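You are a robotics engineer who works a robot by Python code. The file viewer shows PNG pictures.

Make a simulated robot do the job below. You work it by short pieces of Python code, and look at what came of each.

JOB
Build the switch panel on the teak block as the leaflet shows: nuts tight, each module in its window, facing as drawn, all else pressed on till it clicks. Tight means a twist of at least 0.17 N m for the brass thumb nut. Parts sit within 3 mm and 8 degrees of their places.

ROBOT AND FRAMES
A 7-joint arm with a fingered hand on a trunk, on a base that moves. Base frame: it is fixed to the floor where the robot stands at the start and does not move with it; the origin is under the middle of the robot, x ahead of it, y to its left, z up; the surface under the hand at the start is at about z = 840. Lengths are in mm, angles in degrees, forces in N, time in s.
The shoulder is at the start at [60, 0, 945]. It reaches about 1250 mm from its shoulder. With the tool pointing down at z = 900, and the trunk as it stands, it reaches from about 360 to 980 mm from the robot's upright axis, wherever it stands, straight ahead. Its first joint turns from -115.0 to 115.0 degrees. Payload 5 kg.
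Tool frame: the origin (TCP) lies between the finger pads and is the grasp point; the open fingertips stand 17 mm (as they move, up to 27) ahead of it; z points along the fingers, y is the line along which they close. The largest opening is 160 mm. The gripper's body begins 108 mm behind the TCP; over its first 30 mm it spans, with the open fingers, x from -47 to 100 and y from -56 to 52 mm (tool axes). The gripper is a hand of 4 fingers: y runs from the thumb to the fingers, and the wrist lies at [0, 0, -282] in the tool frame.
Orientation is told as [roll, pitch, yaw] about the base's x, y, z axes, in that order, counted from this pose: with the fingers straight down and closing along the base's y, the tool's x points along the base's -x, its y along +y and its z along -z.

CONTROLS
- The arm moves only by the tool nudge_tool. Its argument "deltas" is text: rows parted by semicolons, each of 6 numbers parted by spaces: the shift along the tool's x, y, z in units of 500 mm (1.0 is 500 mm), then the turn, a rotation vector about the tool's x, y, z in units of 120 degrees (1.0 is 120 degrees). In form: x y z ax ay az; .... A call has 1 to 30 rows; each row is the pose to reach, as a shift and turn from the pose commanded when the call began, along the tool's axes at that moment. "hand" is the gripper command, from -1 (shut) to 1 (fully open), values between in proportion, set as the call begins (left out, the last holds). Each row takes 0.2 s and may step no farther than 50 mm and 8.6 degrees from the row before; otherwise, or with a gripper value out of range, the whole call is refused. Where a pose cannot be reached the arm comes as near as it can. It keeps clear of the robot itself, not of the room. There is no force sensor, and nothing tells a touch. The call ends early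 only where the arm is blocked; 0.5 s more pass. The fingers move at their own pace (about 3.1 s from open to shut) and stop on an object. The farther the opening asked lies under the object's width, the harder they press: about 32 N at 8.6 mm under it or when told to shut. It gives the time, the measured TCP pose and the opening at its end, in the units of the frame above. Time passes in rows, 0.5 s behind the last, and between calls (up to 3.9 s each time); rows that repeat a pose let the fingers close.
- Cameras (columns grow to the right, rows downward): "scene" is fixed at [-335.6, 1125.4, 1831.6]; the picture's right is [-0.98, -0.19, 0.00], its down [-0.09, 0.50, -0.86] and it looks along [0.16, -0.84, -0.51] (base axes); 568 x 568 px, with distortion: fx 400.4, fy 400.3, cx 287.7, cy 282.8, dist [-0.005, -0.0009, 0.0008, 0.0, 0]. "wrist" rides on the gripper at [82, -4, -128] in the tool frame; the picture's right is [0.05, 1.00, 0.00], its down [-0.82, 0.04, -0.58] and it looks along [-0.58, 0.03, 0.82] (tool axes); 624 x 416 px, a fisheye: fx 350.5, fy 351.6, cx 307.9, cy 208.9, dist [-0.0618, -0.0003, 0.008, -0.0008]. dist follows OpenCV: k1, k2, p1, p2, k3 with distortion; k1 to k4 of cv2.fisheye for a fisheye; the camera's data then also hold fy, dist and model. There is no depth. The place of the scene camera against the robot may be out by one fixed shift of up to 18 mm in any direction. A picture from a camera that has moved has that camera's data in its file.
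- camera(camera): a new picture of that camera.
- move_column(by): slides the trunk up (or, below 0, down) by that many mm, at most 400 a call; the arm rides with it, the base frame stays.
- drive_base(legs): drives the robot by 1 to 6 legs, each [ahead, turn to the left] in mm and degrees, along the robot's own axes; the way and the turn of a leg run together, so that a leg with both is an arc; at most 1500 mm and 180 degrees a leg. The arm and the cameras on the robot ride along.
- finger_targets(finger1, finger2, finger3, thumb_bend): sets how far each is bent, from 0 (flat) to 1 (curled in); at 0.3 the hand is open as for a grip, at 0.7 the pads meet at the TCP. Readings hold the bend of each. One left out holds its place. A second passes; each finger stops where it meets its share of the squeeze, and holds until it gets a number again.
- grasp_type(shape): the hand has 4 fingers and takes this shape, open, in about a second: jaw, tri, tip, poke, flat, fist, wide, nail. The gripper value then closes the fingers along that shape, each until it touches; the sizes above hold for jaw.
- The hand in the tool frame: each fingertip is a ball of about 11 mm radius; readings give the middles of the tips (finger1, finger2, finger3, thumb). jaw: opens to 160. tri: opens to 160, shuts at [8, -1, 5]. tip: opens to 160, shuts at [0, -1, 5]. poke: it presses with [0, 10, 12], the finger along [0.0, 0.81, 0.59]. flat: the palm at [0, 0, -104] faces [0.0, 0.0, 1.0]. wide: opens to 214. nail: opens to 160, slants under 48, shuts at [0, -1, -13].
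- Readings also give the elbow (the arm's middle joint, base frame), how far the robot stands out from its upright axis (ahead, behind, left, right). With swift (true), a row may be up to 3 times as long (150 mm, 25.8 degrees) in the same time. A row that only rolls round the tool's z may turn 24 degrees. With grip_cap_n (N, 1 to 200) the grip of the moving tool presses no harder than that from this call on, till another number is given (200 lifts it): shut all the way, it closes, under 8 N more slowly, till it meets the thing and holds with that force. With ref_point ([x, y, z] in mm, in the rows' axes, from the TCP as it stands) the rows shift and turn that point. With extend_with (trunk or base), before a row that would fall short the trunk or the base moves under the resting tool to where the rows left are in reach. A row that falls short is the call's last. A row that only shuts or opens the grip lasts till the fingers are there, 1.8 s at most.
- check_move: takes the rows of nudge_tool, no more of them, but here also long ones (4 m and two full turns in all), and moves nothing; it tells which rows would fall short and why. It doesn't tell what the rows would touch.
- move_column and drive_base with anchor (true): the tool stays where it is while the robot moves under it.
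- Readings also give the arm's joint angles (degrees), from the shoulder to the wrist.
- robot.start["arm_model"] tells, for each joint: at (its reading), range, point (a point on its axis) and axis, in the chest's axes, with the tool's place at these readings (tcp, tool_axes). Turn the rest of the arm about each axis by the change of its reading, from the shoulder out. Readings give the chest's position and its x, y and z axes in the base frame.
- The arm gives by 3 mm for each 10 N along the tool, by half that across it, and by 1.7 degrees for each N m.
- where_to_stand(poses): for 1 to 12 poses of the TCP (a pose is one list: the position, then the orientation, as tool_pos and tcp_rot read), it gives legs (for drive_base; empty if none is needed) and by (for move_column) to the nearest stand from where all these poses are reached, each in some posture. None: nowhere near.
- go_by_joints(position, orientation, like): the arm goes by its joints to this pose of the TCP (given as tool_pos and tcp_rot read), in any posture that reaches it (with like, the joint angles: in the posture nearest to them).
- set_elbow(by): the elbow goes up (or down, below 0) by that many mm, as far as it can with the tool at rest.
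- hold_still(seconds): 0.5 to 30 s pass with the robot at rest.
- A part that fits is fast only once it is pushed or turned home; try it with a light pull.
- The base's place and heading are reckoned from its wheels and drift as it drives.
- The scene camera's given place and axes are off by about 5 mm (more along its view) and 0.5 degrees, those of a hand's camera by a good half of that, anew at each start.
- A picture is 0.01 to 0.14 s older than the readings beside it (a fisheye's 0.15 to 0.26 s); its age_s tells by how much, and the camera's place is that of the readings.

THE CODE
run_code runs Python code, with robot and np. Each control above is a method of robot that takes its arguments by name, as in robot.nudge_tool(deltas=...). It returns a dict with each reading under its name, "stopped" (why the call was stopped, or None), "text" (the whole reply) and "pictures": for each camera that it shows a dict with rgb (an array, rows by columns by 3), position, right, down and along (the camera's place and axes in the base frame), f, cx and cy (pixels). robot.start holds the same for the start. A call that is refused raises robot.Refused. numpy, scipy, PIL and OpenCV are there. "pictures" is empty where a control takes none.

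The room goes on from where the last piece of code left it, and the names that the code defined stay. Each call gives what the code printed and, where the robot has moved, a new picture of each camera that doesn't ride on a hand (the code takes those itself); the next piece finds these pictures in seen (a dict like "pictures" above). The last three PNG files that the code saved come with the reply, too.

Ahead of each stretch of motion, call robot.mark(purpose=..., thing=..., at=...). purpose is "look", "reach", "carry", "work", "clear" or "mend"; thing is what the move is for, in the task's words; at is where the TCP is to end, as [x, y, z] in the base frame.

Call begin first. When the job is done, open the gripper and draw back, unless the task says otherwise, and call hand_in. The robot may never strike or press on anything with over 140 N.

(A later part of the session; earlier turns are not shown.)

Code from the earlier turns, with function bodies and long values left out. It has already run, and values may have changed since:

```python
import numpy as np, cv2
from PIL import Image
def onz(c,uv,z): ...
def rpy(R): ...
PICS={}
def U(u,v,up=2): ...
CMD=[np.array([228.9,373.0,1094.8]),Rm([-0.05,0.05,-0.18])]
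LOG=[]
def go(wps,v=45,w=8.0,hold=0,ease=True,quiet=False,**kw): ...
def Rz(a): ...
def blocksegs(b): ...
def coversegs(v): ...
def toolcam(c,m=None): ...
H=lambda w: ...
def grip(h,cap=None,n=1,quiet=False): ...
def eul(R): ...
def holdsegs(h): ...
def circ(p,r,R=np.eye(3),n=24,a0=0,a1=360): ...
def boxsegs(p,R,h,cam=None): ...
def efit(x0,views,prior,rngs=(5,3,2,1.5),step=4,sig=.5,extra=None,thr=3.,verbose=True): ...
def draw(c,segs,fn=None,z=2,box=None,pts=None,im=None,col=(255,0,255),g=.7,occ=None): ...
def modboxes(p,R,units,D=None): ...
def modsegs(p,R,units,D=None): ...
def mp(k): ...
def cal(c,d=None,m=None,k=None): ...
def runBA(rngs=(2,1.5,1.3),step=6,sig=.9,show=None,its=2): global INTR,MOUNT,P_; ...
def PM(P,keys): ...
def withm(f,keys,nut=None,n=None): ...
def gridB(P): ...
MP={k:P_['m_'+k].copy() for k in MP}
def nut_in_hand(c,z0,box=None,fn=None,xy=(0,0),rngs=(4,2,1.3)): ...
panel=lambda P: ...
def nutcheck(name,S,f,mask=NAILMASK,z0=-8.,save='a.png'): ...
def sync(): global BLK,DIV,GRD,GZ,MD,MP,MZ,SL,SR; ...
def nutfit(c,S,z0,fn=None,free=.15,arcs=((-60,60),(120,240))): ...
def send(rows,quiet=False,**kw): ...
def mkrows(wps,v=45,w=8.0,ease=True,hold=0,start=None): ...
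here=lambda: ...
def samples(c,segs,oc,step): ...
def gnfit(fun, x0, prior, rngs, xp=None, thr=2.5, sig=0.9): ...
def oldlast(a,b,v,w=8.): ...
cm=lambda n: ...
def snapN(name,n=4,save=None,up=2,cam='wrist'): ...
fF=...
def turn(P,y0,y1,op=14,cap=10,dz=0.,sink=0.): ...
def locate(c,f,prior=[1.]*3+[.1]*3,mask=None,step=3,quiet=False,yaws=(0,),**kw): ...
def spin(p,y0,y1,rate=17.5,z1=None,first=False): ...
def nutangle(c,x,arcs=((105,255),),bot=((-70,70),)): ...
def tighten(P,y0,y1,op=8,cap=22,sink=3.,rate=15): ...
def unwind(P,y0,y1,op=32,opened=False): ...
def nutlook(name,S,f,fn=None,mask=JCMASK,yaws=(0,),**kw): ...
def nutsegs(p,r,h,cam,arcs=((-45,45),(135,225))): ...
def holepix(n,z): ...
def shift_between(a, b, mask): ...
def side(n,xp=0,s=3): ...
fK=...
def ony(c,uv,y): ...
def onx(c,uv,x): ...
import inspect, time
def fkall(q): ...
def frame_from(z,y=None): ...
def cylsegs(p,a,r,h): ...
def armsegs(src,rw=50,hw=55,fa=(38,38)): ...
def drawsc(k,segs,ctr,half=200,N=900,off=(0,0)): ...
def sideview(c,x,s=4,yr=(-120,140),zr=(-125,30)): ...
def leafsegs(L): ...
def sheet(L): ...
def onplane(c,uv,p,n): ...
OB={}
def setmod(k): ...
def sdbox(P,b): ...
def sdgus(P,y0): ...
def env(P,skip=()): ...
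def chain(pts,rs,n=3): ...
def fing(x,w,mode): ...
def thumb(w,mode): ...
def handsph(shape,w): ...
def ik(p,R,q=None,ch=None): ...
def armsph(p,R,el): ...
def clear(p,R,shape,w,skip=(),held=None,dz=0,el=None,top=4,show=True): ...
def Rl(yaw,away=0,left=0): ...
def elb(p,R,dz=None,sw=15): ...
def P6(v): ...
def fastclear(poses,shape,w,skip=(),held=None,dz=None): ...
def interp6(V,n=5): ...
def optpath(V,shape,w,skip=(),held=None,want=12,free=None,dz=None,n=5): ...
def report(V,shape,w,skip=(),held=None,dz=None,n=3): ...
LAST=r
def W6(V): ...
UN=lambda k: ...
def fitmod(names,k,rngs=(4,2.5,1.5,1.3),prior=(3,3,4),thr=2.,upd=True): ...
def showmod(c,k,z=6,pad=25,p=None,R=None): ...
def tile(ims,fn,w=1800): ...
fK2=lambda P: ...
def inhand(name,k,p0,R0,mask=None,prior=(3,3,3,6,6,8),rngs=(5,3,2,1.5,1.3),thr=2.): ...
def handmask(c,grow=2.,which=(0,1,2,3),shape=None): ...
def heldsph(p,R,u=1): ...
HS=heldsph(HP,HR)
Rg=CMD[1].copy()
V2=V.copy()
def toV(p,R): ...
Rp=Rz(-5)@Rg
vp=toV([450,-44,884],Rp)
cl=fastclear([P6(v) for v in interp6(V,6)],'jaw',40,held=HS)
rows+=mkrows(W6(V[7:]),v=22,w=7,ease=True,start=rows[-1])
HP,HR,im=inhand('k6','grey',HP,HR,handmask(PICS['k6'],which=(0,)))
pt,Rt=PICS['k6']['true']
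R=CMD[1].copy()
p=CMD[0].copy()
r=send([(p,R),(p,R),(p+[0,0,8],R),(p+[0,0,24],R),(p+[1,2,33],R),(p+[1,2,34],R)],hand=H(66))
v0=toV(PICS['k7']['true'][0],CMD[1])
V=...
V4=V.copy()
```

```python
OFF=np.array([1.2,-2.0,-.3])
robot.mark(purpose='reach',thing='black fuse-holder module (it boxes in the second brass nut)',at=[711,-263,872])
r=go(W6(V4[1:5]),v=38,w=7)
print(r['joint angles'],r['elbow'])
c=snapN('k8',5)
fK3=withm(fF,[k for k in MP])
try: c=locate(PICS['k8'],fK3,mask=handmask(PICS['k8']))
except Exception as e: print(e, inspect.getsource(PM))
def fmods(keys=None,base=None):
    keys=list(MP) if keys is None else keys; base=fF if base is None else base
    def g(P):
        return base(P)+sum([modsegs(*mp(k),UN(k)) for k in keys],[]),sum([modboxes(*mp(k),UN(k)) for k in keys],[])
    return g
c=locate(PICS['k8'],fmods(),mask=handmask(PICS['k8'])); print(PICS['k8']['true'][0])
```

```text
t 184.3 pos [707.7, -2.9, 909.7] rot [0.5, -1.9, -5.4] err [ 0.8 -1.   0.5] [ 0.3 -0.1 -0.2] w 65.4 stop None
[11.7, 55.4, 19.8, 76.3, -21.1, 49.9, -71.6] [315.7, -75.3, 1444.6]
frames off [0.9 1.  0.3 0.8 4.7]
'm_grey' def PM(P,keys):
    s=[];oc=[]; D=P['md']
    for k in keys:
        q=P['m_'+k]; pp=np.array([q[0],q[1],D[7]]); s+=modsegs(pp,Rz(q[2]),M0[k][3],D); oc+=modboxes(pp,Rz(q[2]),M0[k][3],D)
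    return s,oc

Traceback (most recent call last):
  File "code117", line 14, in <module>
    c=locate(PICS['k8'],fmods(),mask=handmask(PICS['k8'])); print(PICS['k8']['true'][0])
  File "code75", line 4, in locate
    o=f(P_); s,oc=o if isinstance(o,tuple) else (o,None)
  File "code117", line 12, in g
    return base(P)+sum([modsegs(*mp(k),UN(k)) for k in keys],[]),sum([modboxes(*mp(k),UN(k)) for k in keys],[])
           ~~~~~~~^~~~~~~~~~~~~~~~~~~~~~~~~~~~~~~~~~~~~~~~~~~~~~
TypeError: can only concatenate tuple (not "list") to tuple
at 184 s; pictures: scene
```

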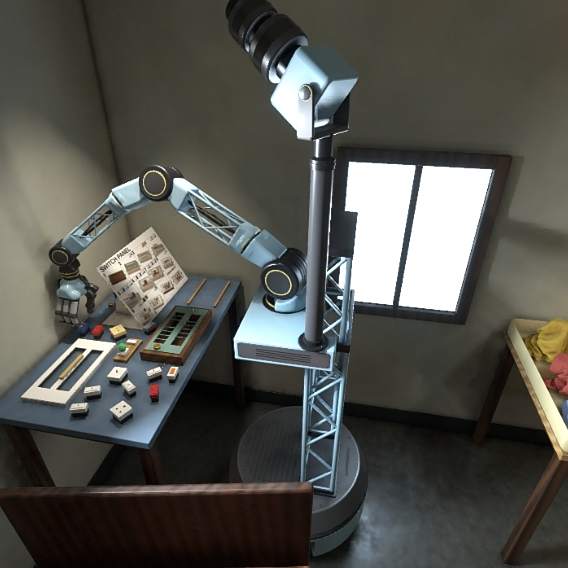

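```python
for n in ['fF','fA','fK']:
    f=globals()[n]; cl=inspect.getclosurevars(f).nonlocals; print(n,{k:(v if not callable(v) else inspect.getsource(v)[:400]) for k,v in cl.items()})
print({k:np.round(v,2) for k,v in P_.items() if not k.startswith('v')})
```

```text
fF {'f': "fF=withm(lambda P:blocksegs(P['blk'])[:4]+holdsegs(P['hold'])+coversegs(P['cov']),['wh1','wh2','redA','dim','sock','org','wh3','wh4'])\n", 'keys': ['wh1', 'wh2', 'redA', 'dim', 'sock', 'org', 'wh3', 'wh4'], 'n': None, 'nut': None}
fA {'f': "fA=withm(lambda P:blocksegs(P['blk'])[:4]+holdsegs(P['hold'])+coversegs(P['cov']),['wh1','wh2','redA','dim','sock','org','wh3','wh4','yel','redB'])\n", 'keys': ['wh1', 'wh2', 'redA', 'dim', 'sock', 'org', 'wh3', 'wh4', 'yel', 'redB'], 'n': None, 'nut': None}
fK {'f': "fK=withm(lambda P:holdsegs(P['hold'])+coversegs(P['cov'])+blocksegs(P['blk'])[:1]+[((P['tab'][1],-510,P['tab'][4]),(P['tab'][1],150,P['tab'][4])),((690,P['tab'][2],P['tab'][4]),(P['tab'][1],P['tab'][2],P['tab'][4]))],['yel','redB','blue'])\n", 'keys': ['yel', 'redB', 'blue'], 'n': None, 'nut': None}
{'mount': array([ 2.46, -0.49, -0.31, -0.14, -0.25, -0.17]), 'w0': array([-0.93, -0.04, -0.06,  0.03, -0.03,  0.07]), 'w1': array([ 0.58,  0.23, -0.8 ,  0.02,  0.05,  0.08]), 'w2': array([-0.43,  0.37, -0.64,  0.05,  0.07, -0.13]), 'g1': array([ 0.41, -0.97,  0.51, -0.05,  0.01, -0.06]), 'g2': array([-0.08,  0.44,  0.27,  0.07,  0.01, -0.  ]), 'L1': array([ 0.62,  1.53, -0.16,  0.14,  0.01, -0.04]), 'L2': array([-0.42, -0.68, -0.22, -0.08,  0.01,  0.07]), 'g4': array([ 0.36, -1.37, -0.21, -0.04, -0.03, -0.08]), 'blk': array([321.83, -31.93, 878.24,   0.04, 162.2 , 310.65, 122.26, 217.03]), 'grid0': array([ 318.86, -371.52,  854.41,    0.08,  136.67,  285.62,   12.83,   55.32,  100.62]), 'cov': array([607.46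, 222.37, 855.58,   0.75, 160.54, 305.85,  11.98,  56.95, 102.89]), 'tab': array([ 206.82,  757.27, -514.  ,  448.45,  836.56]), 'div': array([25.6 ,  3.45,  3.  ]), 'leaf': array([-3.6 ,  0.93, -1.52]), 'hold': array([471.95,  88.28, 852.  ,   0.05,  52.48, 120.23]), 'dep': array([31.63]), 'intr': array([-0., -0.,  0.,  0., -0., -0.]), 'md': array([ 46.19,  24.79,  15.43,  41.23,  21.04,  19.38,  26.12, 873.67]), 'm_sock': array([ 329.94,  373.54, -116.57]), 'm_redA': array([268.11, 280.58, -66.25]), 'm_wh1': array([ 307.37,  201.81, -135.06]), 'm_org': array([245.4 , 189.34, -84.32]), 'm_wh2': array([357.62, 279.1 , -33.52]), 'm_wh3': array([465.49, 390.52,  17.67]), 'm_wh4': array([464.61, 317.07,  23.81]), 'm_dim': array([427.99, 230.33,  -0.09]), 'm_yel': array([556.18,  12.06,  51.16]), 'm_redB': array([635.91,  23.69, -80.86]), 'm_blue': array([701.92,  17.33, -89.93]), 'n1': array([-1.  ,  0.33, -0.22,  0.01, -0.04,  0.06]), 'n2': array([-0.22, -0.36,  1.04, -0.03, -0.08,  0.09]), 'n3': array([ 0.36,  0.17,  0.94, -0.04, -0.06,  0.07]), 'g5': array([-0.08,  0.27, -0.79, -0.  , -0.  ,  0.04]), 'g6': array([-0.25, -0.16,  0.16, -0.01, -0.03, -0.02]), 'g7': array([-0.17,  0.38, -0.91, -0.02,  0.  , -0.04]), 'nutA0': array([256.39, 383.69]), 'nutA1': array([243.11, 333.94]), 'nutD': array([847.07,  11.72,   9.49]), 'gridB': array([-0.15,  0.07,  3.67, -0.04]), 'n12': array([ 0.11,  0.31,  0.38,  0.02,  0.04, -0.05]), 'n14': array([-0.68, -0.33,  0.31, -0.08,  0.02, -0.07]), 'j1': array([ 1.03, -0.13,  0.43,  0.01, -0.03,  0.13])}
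at 184 s; pictures: none, as the robot has not moved
```

```python
for k in ['sock','redA','wh1','org','wh2','wh3','wh4','dim','yel','redB','blue']: MP[k]=P_['m_'+k].copy(); setmod(k)
INS={}   # modules seated in the grid: name -> (p,R)
USE={'cover':True,'grid':True}
def LM(skip=(),grid=True):
    def g(P):
        s=blocksegs(P['blk'])[:4]+holdsegs(P['hold'])+[((P['tab'][1],-510,P['tab'][4]),(P['tab'][1],150,P['tab'][4]))]; oc=[]
        if USE['cover']: s+=coversegs(P['cov'])
        if grid and USE['grid']: s+=gridB(P)
        for k in MP:
            if k in skip: continue
            s+=modsegs(*mp(k),UN(k)); oc+=modboxes(*mp(k),UN(k))
        for k,(p,R) in INS.items():
            if k in skip: continue
            b=modboxes(p,R,UN(k))[0]; s+=boxsegs(*b); oc.append(b)
        oc+=[OB['leaf'],(np.array([321.8,-31.9,858]),np.eye(3),np.array([80,154,19.]))]
        return s,oc
    return g
def look(name,skip=(),save=None,n=5,over=None,**kw):
    cc=snapN(name,n,save=save); cc['shape']=LAST['shape']; f=LM(skip); c=locate(cc,f,mask=handmask(cc),**kw); print('true',cc['true'][0],rpy(cc['true'][1]))
    if over: s,oc=f(P_); draw(c,s,over,g=.55,occ=oc)
    return c
c=locate(PICS['k8'],LM(),mask=handmask(PICS['k8'])); print(PICS['k8']['true'][0])
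s,oc=LM()(P_); draw(c,s,'a.png',g=.55,occ=oc);
```

```text
vis-cmd [ 2.36 -0.83  0.33] [ 0.25 -0.1  -0.24] sd [0.12 0.09 0.18] score 257/330 0.23
[709.25  -2.77 909.51]
at 184 s; pictures: a.png
```

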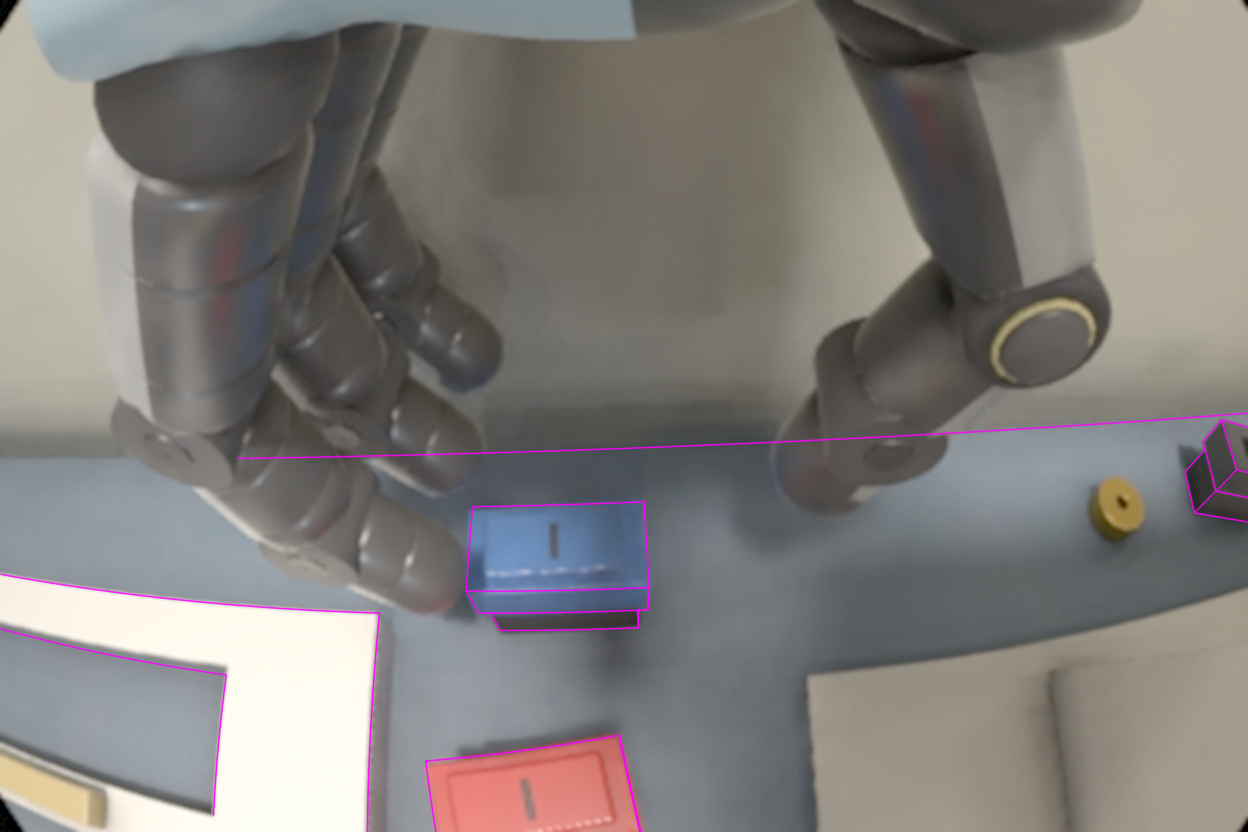

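```python
OFF=np.array([1.7,-2.2,0])
V=np.array([[709.2,-3,909.5,-5.3,2,0],[711.5,-42,905,-2,1.2,0],[712,-135,905.5,0,.7,0],[711.6,-200,904,-2,2,0],[711.6,-258,899,-5,2.7,0],[711.6,-263.3,890,-6.5,3,0],[711.6,-263.8,872,-7,3,0]])
report(V,'jaw',66,n=2); V5=V.copy()
r=go(W6(V[1:]),v=16,w=6)
print(r['joint angles'],r['elbow'])
c=look('k9',save='k9.png',over='a.png')
```

```text
[709.  -3. 910.  -5.   2.   0.] palm/wall 12 f1/blue 14 f3/wall 14 f2/blue 14
[710. -22. 907.  -4.   2.   0.] palm/wall 11 f1/blue 12 f2/blue 12 f3/wall 14
[712. -42. 905.  -2.   1.   0.] cam/leaf 9 f2/blue 10 palm/wall 10 f1/blue 10
[712. -88. 905.  -1.   1.   0.] palm/wall 10 cam/leaf 10 wrist/wall 13 f3/wall 16
[ 712. -135.  906.    0.    1.    0.] cam/gus1 6 palm/wall 10 wrist/wall 10 cam/leaf 12
[ 712. -168.  905.   -1.    1.    0.] palm/wall 11 cam/leaf 12 wrist/wall 13 f3/wall 16
[ 712. -200.  904.   -2.    2.    0.] th/black 12 palm/wall 12 cam/leaf 12 f3/wall 15
[ 712. -229.  902.   -4.    2.    0.] th/black 9 palm/wall 12 f3/wall 14 cam/leaf 14
[ 712. -258.  899.   -5.    3.    0.] palm/wall 12 f3/wall 12 th/black 13 cam/leaf 15
[ 712. -261.  894.   -6.    3.    0.] f3/wall 12 palm/wall 12 th/black 12 f2/black 14
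[ 712. -263.  890.   -6.    3.    0.] f2/black 10 f3/wall 11 palm/wall 12 th/black 12
[ 712. -264.  881.   -7.    3.    0.] f2/black 7 th/black 10 f3/wall 11 palm/wall 11
[ 712. -264.  872.   -7.    3.    0.] f2/black 7 th/black 10 f3/wall 10 palm/wall 11
t 188.6 pos [709.9, -262.1, 870.8] rot [0.6, -3.0, -7.0] err [ 0.  -0.5 -1.2] [ 0.2 -0.1  0. ] w 65.4 stop None
[28.2, 62.4, 19.7, 66.7, -20.9, 51.3, -89.4] [302.0, -205.4, 1388.8]
vis-cmd [ 1.24 -3.4  -0.57] [ 0.25 -0.08 -0.07] sd [0.4  0.22 0.53] score 69/89 0.24
true [ 711.14 -265.    871.43] [ 0.62 -3.03 -7.09]
at 189 s; pictures: scene, k9.png, a.png
```

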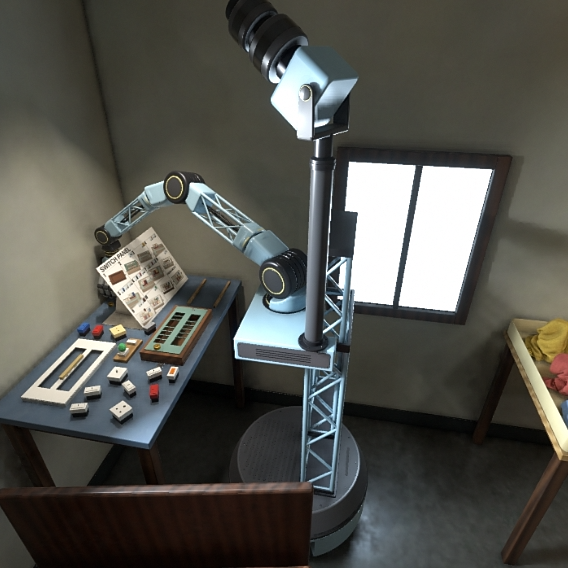

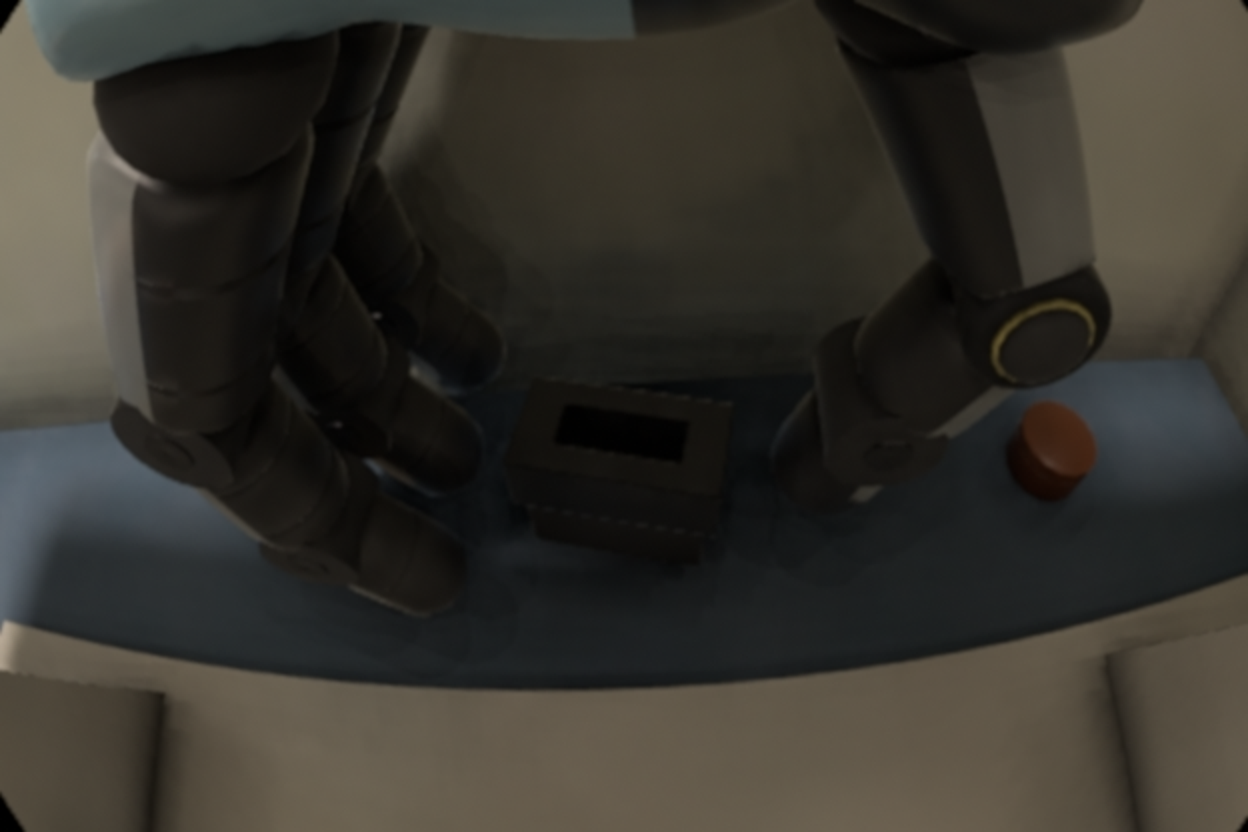

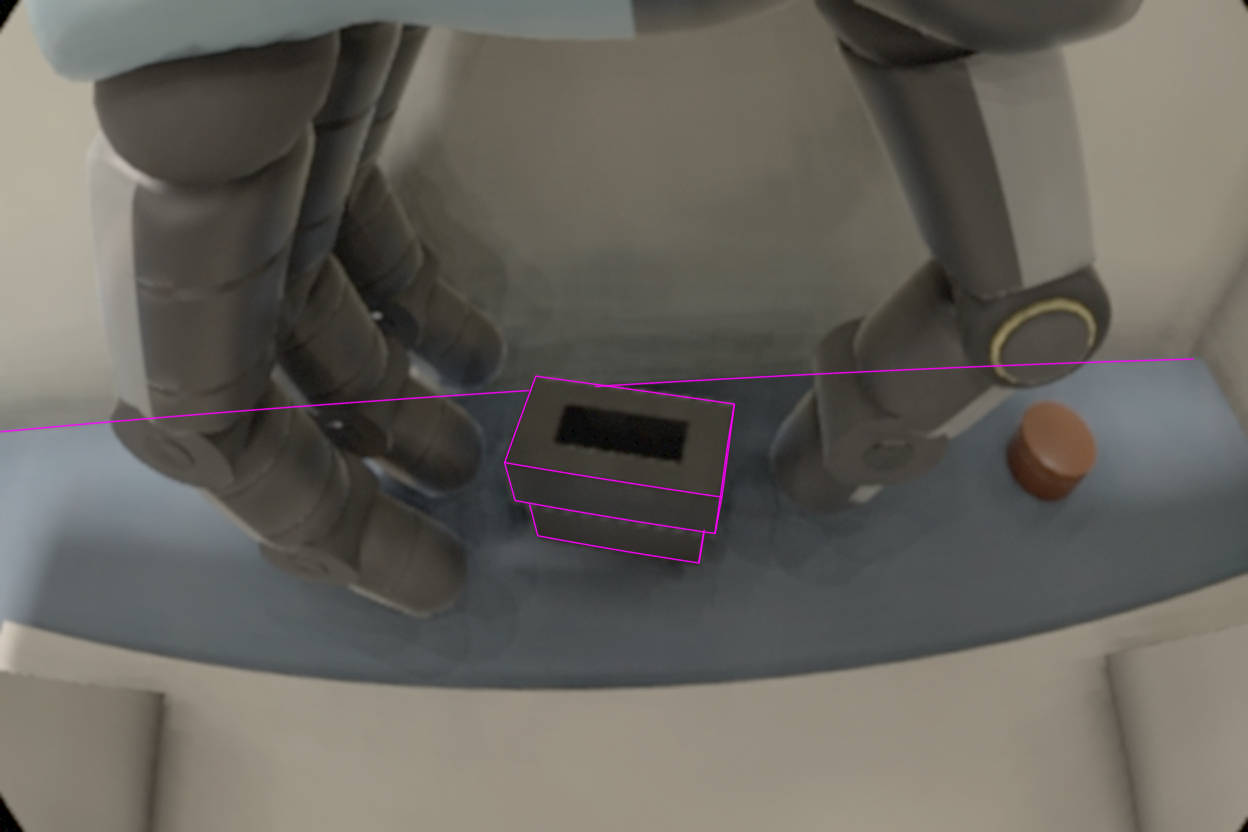

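```python
c=cal(PICS['k9']); c2=cal(PICS['k2'])
sl=onz(c,[U(567,405),U(689,422),U(682,461),U(555,443)],873.7); pm,Rmod=mp('black'); print('slot',(sl-pm)@Rmod)
def knobsegs(c,x):
    p=np.array([x[0],x[1],838.7+x[3]]); d=c['position'][:2]-p[:2]; a=np.degrees(np.arctan2(d[1],d[0]))
    s=circ(p,x[2])+circ(p-[0,0,x[3]],x[2],n=10,a0=a-70,a1=a+70)
    for sg in(-1,1):
        q=p+x[2]*np.array([np.cos(np.radians(a+sg*86)),np.sin(np.radians(a+sg*86)),0]); s.append((q,q-[0,0,x[3]]))
    return s
p0=onz(c,U(1058,438),853)[0]; print(p0)
KN,sd=efit([p0[0],p0[1],14.5,14],[lambda x:(c,knobsegs(c,x)),lambda x:(c2,knobsegs(c2,x))],[4,4,2,3],rngs=(3,2,1.5),step=2); print(KN,sd)
tile([draw(c,knobsegs(c,KN),z=10,box=(990,385,1115,515),g=.6),draw(c2,knobsegs(c2,KN),z=16,box=(570,140,630,200),g=.6)],'a.png')
OB['knob']=(np.array([KN[0],KN[1],838.7+KN[3]/2]),np.eye(3),np.array([KN[2],KN[2],KN[3]/2]))
r=grip(H(34),cap=10,n=3)
assert 35.5<r['gripper_width']<46
snapN('k10',5); pt,Rt=PICS['k9']['true']
HP,HR,im=inhand('k10','black',Rt.T@(pm-pt)+[0,1.5,0],Rt.T@Rmod,handmask(PICS['k10'],which=(0,)),thr=1.2)
Image.fromarray(im).save('b.png')
HS=heldsph(HP,HR)
for yw in (-7,-3,0): 
    for w in (40,62): clear([709,-312,872],Rl(yw,3),'jaw',w,['black'],held=HS,el=np.array([300,-225,1375.]),top=7)
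```

```text
slot [[ 13.61  -5.18   0.03]
 [-13.85  -5.38   0.03]
 [-13.86   5.12   0.03]
 [ 13.59   5.49   0.03]]
[ 714.15 -390.13  853.  ]
n,med|r| [(80, 0.16), (78, 0.34)]
[ 714.88 -391.75   13.75   13.56] [0.1  0.13 0.06 0.14]
t 190.2 pos [710.0, -262.1, 870.7] rot [0.6, -3.0, -7.0] err [ 0.1 -0.5 -1.3] [ 0.2 -0.1  0. ] w 38.7 stop None
tips [[30.0, 26.3, 5.1], [0.6, 33.7, 6.9], [-30.4, 25.5, 5.1], [-0.1, -31.3, 4.1]] [0.63, 0.58, 0.63, 0.6]
frames off [2.2 0.2 1.  4.1 3. ]
n,med|r| [(117, 0.28)]
in hand black [-0.35  4.75 -3.43] moved [-0.09  1.   -1.23  1.8   1.46 -1.39] sd [0.13 0.06 0.23 0.23 0.17 0.2 ]
[ 709. -312.  872.] [ 0. -3. -7.] held/table 1 f1/table 13 palm/wall 14 f3/wall 14 f2/table 15 th/table 15 f1/plate 16 el [ 300. -225. 1375.]
[ 709. -312.  872.] [ 0. -3. -7.] held/table 1 f1/table 13 f3/wall 13 th/knob 13 palm/wall 14 th/table 15 f2/table 15 el [ 300. -225. 1375.]
[ 709. -312.  872.] [ 0. -3. -3.] held/table 1 f1/table 13 f2/table 15 f1/plate 15 th/table 15 palm/wall 16 f3/table 16 el [ 300. -225. 1375.]
[ 709. -312.  872.] [ 0. -3. -3.] held/table 1 f1/table 13 th/knob 13 f2/table 15 f1/plate 15 th/table 15 palm/wall 16 el [ 300. -225. 1375.]
[ 709. -312.  872.] [ 0. -3.  0.] held/table 1 f1/table 13 f1/plate 14 f2/table 15 th/table 15 f3/table 16 palm/wall 18 el [ 300. -225. 1375.]
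[ 709. -312.  872.] [ 0. -3.  0.] held/table 1 f1/table 13 th/knob 13 f1/plate 13 f2/table 15 th/table 15 f3/table 16 el [ 300. -225. 1375.]
at 190 s; pictures: scene, a.png, b.png
```

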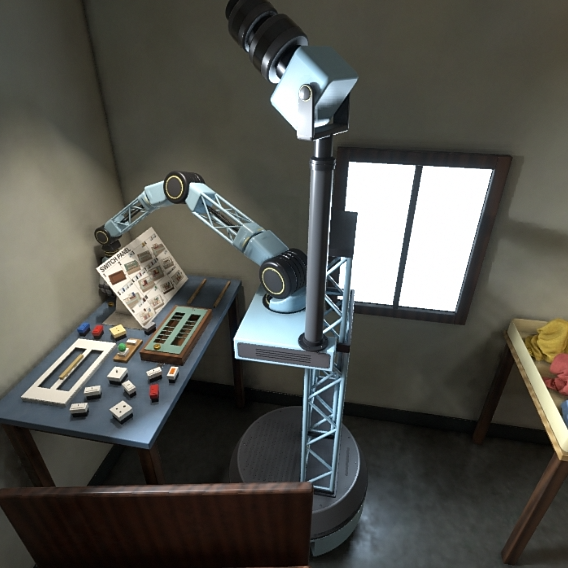

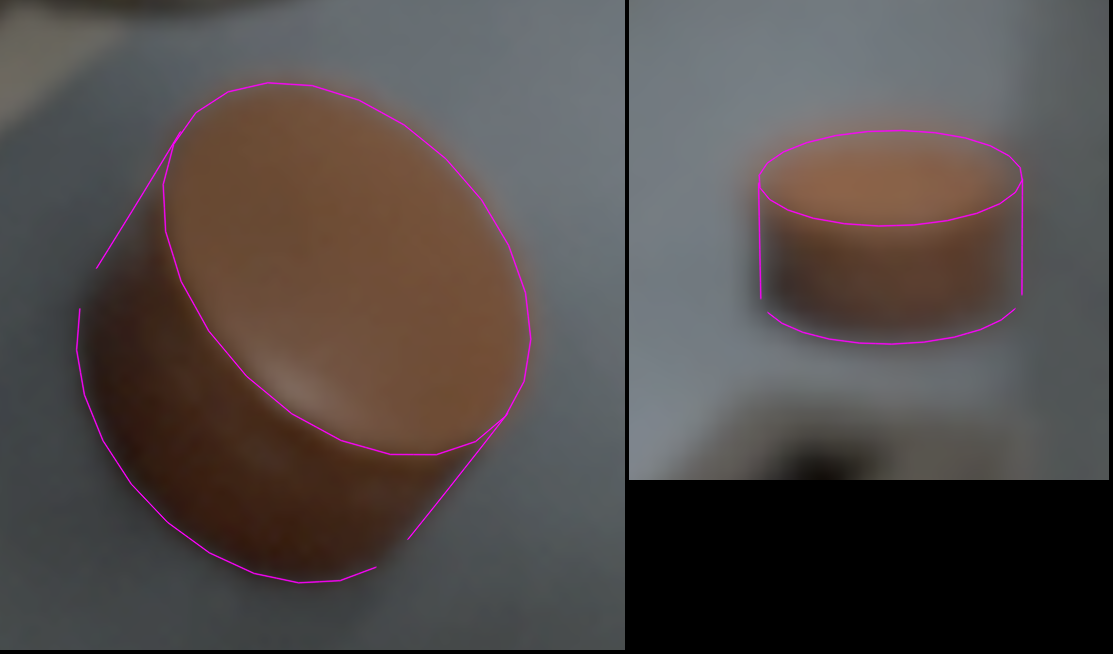

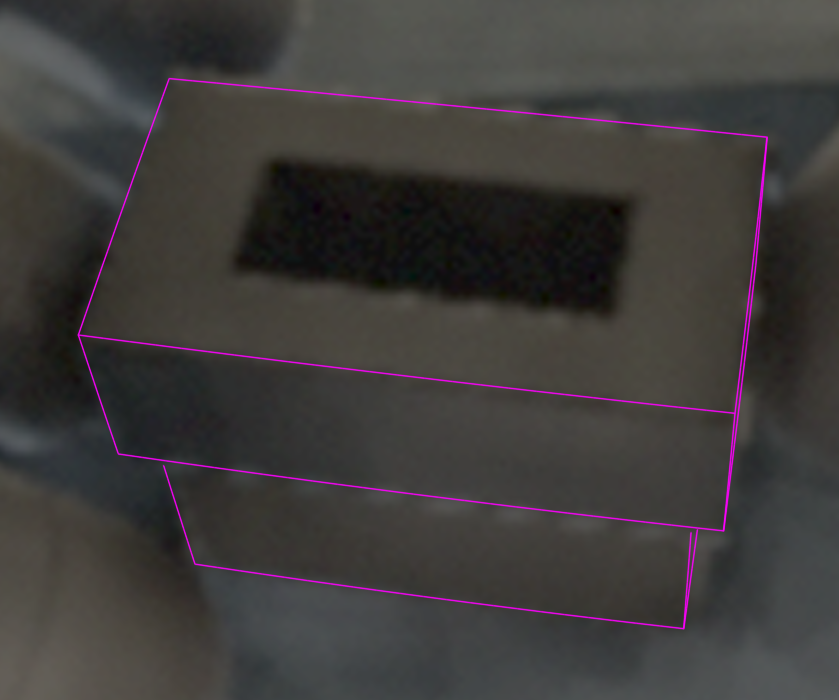

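```python
robot.mark(purpose='carry',thing='black fuse-holder module, shifted to free the second brass nut',at=[709,-316,871])
p=CMD[0].copy(); R=CMD[1].copy(); R2=Rz(7)@R; q=p+[-2,-51,0]
r=send([(p+[0,0,4],R),(p+[-.4,-10,7],Rz(1.5)@R),(p+[-1.1,-29,7],Rz(4)@R),(p+[-1.8,-46,6],Rz(6.5)@R),(q+[0,0,2.5],R2),(q+[0,0,-.5],R2),(q+[0,0,-1],R2)])
robot.mark(purpose='reach',thing='second brass nut',at=[712.7,-187,839])
q=CMD[0].copy()
V=np.array([[709.5,-316,886,0,3,0],[710,-312,899,0,2.5,0],[711,-270,902,0,2,0],[711.8,-183,897,1,1.3,0]])
rows=[(q,R2),(q,R2),(q+[0,0,6],R2)]+mkrows(W6(V),v=20,start=(q+[0,0,6],R2))
r=send(rows,hand=H(66))
MP['black']=np.array([709.3,-311.3,83.5]); setmod('black')
c=snapN('k11',4); PICS['k11']['shape']='jaw'
clear([711.8,-183,897],Rl(1,1.3),'nail',160,el=np.array(r['elbow']),top=6)
Image.fromarray(cv2.resize((255*(c['rgb'][::-1,::-1]/255.)**.55).astype(np.uint8),None,fx=2,fy=2,interpolation=cv2.INTER_CUBIC)).save('a.png')
print(r['joint angles'],r['elbow'])
```

```text
t 191.9 pos [707.1, -312.9, 869.9] rot [0.7, -2.9, -0.3] err [-0.8 -0.3 -1.1] [ 0.3  0.1 -0.3] w 36.9 stop None
t 196.2 pos [711.6, -182.0, 895.4] rot [0.0, -1.4, 0.9] err [ 1.5 -1.2 -1.6] [ 0.  -0.1 -0.1] w 65.4 stop None
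frames off [0.7 2.4 0.7 3.2]
[ 712. -183.  897.] [-0. -1.  1.] th/black 9 palm/wall 10 cam/leaf 16 f3/wall 17 wrist/wall 22 cam/gus1 39 el [ 306. -166. 1415.]
[23.8, 59.3, 20.8, 70.1, -22.0, 53.0, -90.6] [306.3, -166.5, 1414.9]
at 196 s; pictures: scene, a.png
```

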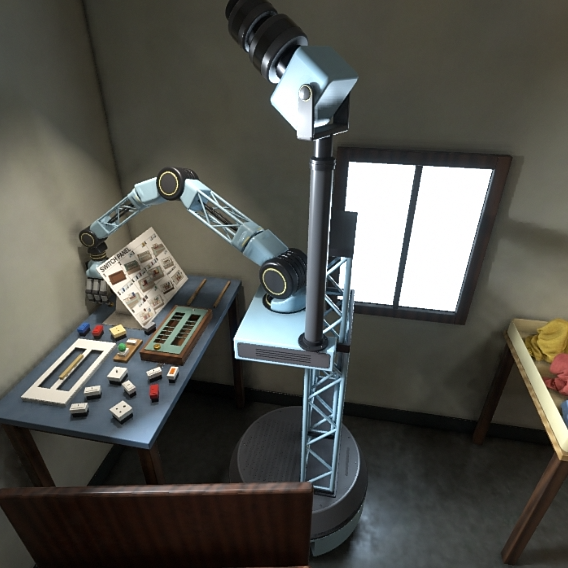

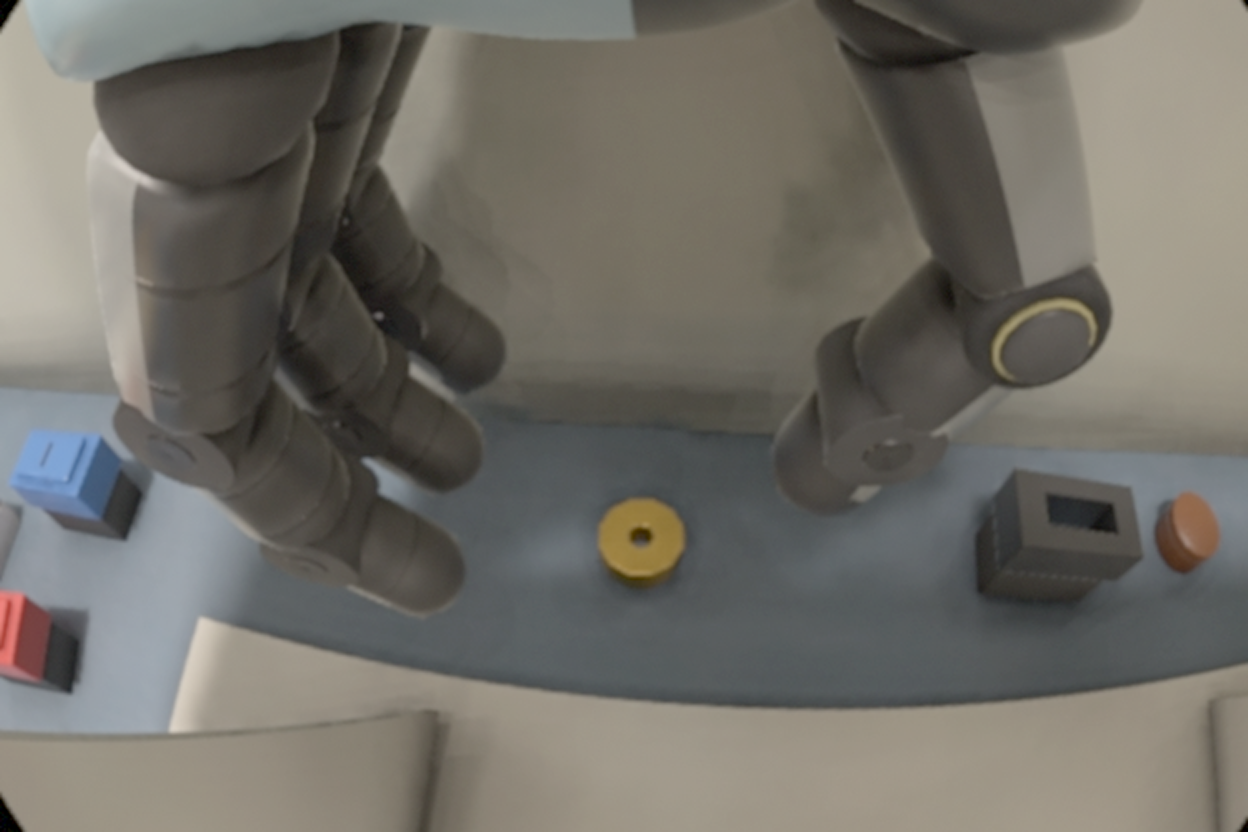

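```python
for k in ['n7','n8','n9','n10']: print(k,PICS[k].get('cmd',[None])[0],PICS[k].get('true',[None])[0],PICS[k]['tool_pos'],PICS[k]['gripper_width'])
print([ (round(l[0],1),np.round(l[1],1),np.round(l[3],1),l[5]) for l in LOG if 235<l[1][0]<260 and l[1][2]<875])
c=locate(PICS['k11'],LM(skip=('black',)),mask=handmask(PICS['k11'])); fitmod(['k11'],'black'); c=locate(PICS['k11'],LM()); print(PICS['k11']['true'][0])
def nutsegs(c,x,h=10.,r=11.8):
    return knobsegs(c,[x[0],x[1],r,x[2]-838.7])
NP,sd=efit([712.7,-187,848.6],[lambda x:(c,nutsegs(c,x)[:24]),lambda x:(cal(PICS['k8']),nutsegs(cal(PICS['k8']),x)[:24])],[3,3,.3],rngs=(3,2,1.5),step=1.5); print(NP,sd)
r=robot.grasp_type(shape='nail'); LAST=r; print(r['fingertips'],r['tool_pos'])
OFF=PICS['k11']['true'][0]-CMD[0]; print(OFF)
v1=[NP[0],NP[1]+1,850,0,1.2,0]; p1,R1=W6([v1])[0]; p0,R0=CMD[0].copy(),CMD[1].copy()
rows=[(p0,R0)]*2+mkrows([(p1,R1)],v=5.5)
r=send(rows,hand=H(35)); print(r['fingertips'],r['elbow'])
c=look('k12',save='k12.png')
clear(PICS['k12']['true'][0]-[0,0,11],CMD[1],'nail',35,['table','nut'],el=np.array(r['elbow'])-[0,0,5],top=6);
```

```text
n7 [243.51 331.31 858.  ] [246.36 331.45 856.98] [245.1, 330.8, 856.9] 35.7
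n8 [242.31 331.25 839.5 ] [244.34 331.95 839.05] [241.5, 331.6, 837.9] 18.9
n9 [242.31 331.25 836.7 ] [244.29 332.29 837.52] [243.1, 332.1, 837.9] 20.0
n10 [242.31 331.25 870.7 ] None [241.5, 333.0, 871.0] 16.2
[(31.1, array([257.5, 385. , 872. ]), array([ 0.4,  0.3, -2. ]), 37.8), (34.3, array([242.5, 334.2, 868. ]), array([ 0.8, -0.1, -0.1]), 38.0), (35.2, array([241.1, 331.4, 854.9]), array([0.2, 0.5, 3.5]), 39.2), (35.9, array([241.1, 331.4, 854.9]), array([-0.2,  1.3,  2.9]), 33.5), (37.0, array([241.1, 331.4, 858.1]), array([-1.5, -0.2, -0.5]), 16.5), (43.7, array([243.5, 331.3, 858. ]), array([ 1.6, -0.5, -1.1]), 35.7), (44.9, array([242.3, 331.2, 839.5]), array([-0.7,  0.4, -1.2]), 35.3), (46.2, array([242.3, 331.2, 839.5]), array([-0.8,  0.4, -1.6]), 18.9), (48.3, array([242.3, 331.2, 836.7]), array([0.7, 0.9, 0.7]), 32.5), (49.6, array([242.3, 331.2, 836.7]), array([0.8, 0.9, 1.2]), 20.0), (51.3, array([242.3, 331.2, 870.7]), array([-0.8,  1.8,  0.3]), 16.2)]
vis-cmd [ 2.49 -3.5  -1.9 ] [ 0.01 -0.04 -0.17] sd [0.23 0.37 0.34] score 196/255 0.27
n,med|r| [(125, 0.4)]
black [ 708.96 -312.45   83.72] [0.05 0.08 0.19]
vis-cmd [ 2.42 -3.43 -1.82] [-0.02 -0.05 -0.19] sd [0.11 0.21 0.13] score 253/329 0.28
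[ 712.52 -184.23  895.18]
n,med|r| [(48, 0.26), (48, 0.18)]
[ 712.65 -186.58  848.23] [0.08 0.07 0.12]
[[29.9, 121.7, -12.5], [0.9, 90.4, 6.6], [-30.1, 118.9, -9.9], [0.4, -90.2, 5.7]] [711.6, -181.9, 895.5]
[ 2.42 -3.43 -1.82]
t 202.9 pos [709.3, -183.8, 850.8] rot [0.0, -1.4, -0.1] err [-0.9 -1.7 -1. ] [-0.  -1.5  0.9] w 35.0 stop None
[[30.2, 118.8, -9.7], [0.9, 28.3, -12.3], [-30.0, 121.8, -11.0], [0.4, -31.3, -12.6]] [318.0, -171.6, 1388.3]
frames off [6.4 0.1 2.3 1.5 9.4]
vis-cmd [ 2.3  -2.68 -1.97] [ 0.13 -0.52 -0.04] sd [0.13 0.24 0.15] score 96/138 0.33
true [ 712.52 -184.83  849.85] [ 0.18 -3.02 -1.05]
[ 713. -185.  839.] [ 0. -2. -1.] f1/plate 4 palm/wall 10 f3/wall 16 fore/leaf 17 wrist/wall 21 th/black 24 el [ 318. -172. 1383.]
at 203 s; pictures: scene, k12.png
```

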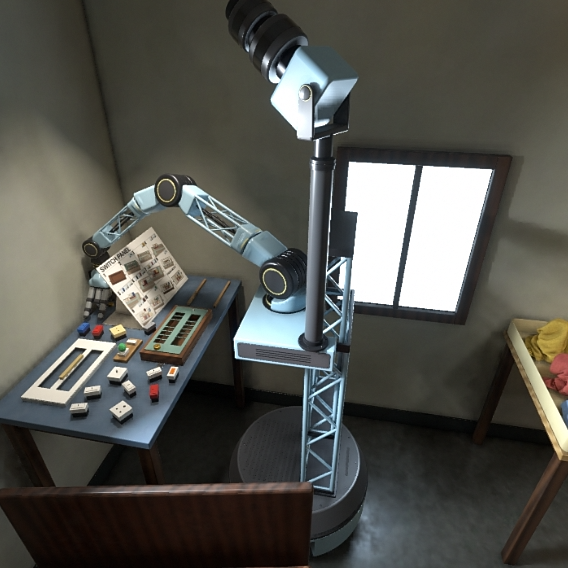

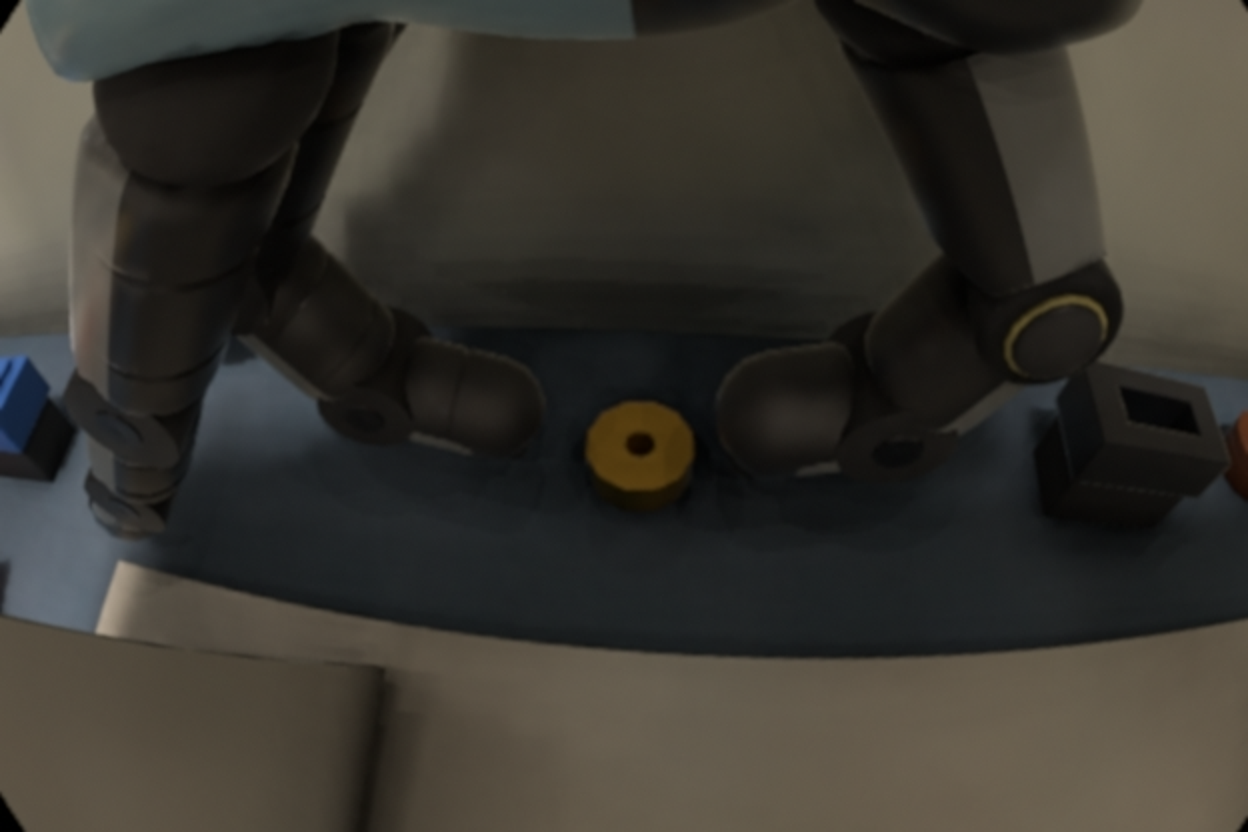

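```python
R0=np.diag([-1.,1,-1])
print(rpy(CMD[1]),CMD[0],LAST['tcp_rot'])
c=look('k12')
tc=toolcam(PICS['k12']); pt,Rt=PICS['k12']['true']
x=nut_in_hand(PICS['k12'],pt[2]-848.4,fn='a.png',xy=(0,-2)); print('nut in tool',x, pt+Rt@x[:3])
```

```text
[ 0.  -1.2 -0. ] [ 710.23 -182.14  851.82] [0.0, -1.4, -0.1]
frames off [4.3 0.1 3.1 7.  1.2]
vis-cmd [ 2.29 -2.52 -2.06] [ 0.06 -0.09 -0.18] sd [0.12 0.23 0.14] score 120/161 0.29
true [ 712.52 -184.66  849.75] [ 0.06 -1.29 -0.18]
nut in tool [ 0.27 -1.69  1.23 11.81  9.59] [ 712.27 -186.36  848.51]
at 203 s; pictures: a.png
```

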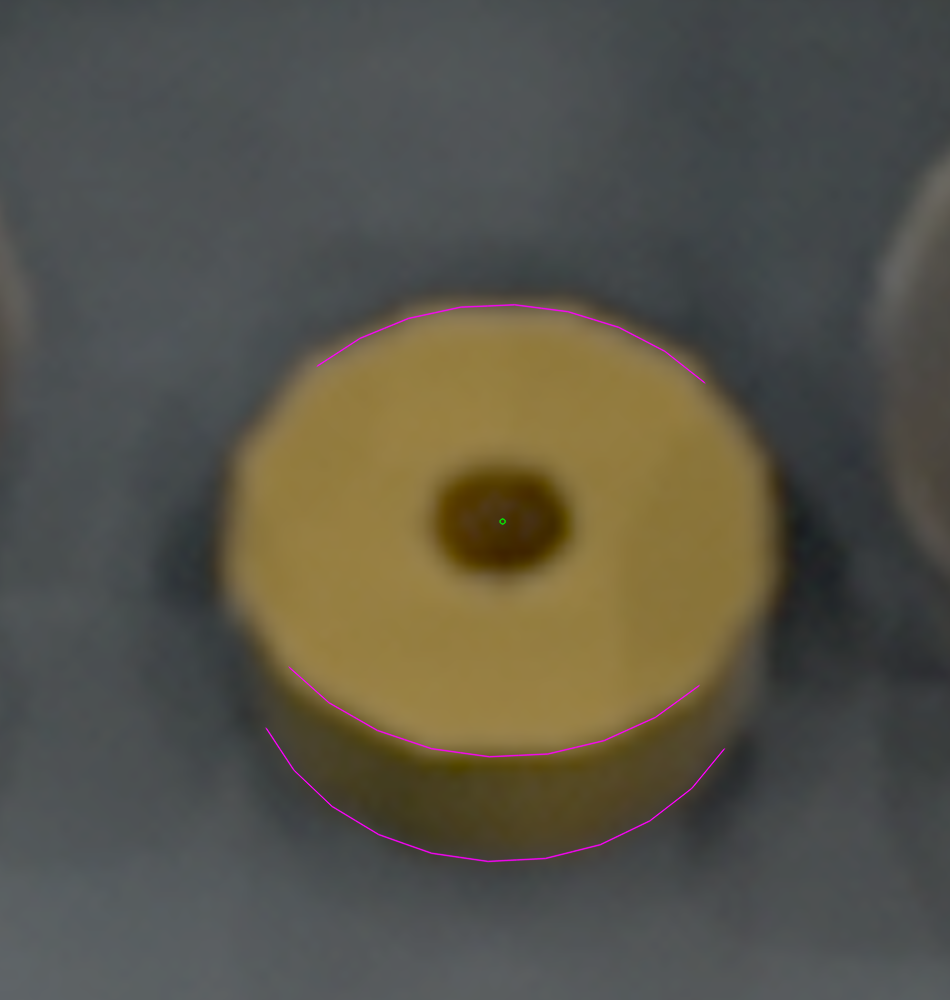

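```python
p=CMD[0].copy(); R=CMD[1].copy(); d=np.array([-.3,-1.2,0])
r=send([(p+d*.6+[0,0,-5],R),(p+d+[0,0,-9.5],R),(p+d+[0,0,-11.5],R),(p+d+[0,0,-12],R)]); print(r['fingertips'])
r=grip(-1,cap=6,n=2)
assert 12<r['gripper_width']<26
p=CMD[0].copy()
robot.mark(purpose='carry',thing='second brass nut',at=[310,-159,890])
r=send([(p+[0,0,z],R) for z in (6,14,22,28,30)]); print(r['fingertips'])
c=look('k13',save='k13.png')
x=nut_in_hand(PICS['k13'],-8,fn='a.png',xy=(1,0)); print('nut in tool',x)
```

```text
t 204.2 pos [710.4, -184.9, 839.1] rot [0.1, -1.3, -0.1] err [ 0.5 -1.6 -0.7] [ 0.1 -0.1 -0.1] w 34.7 stop None
[[29.6, 121.9, -13.2], [0.9, 28.3, -12.3], [-30.0, 121.8, -11.0], [0.2, -31.4, -14.0]]
t 205.1 pos [710.3, -185.0, 839.1] rot [-0.1, -1.4, -0.1] err [ 0.4 -1.7 -0.7] [-0.1 -0.2 -0.1] w 19.6 stop None
tips [[30.4, 124.3, -15.2], [0.2, 17.7, -10.6], [-30.4, 120.8, -10.2], [0.4, -24.8, -13.2]] [0.01, 0.71, 0.04, 0.55]
t 206.6 pos [709.8, -183.7, 868.2] rot [0.0, -1.4, -0.1] err [-0.1 -0.4 -1.6] [-0.  -0.2 -0.1] w 16.1 stop None
[[30.3, 96.9, 2.6], [-0.7, 17.6, -11.9], [-29.9, 103.7, 1.0], [0.4, -23.3, -15.2]]
frames off [3.8 2.5 1.4 1.6 0.1]
vis-cmd [ 2.16 -2.38 -0.79] [-0.02 -0.12 -0.19] sd [0.11 0.22 0.15] score 163/221 0.31
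true [ 712.08 -185.72  869.02] [-0.02 -1.32 -0.19]
nut in tool [-1.79 -0.59 -8.26 11.97  9.68]
at 207 s; pictures: scene, k13.png, a.png
```

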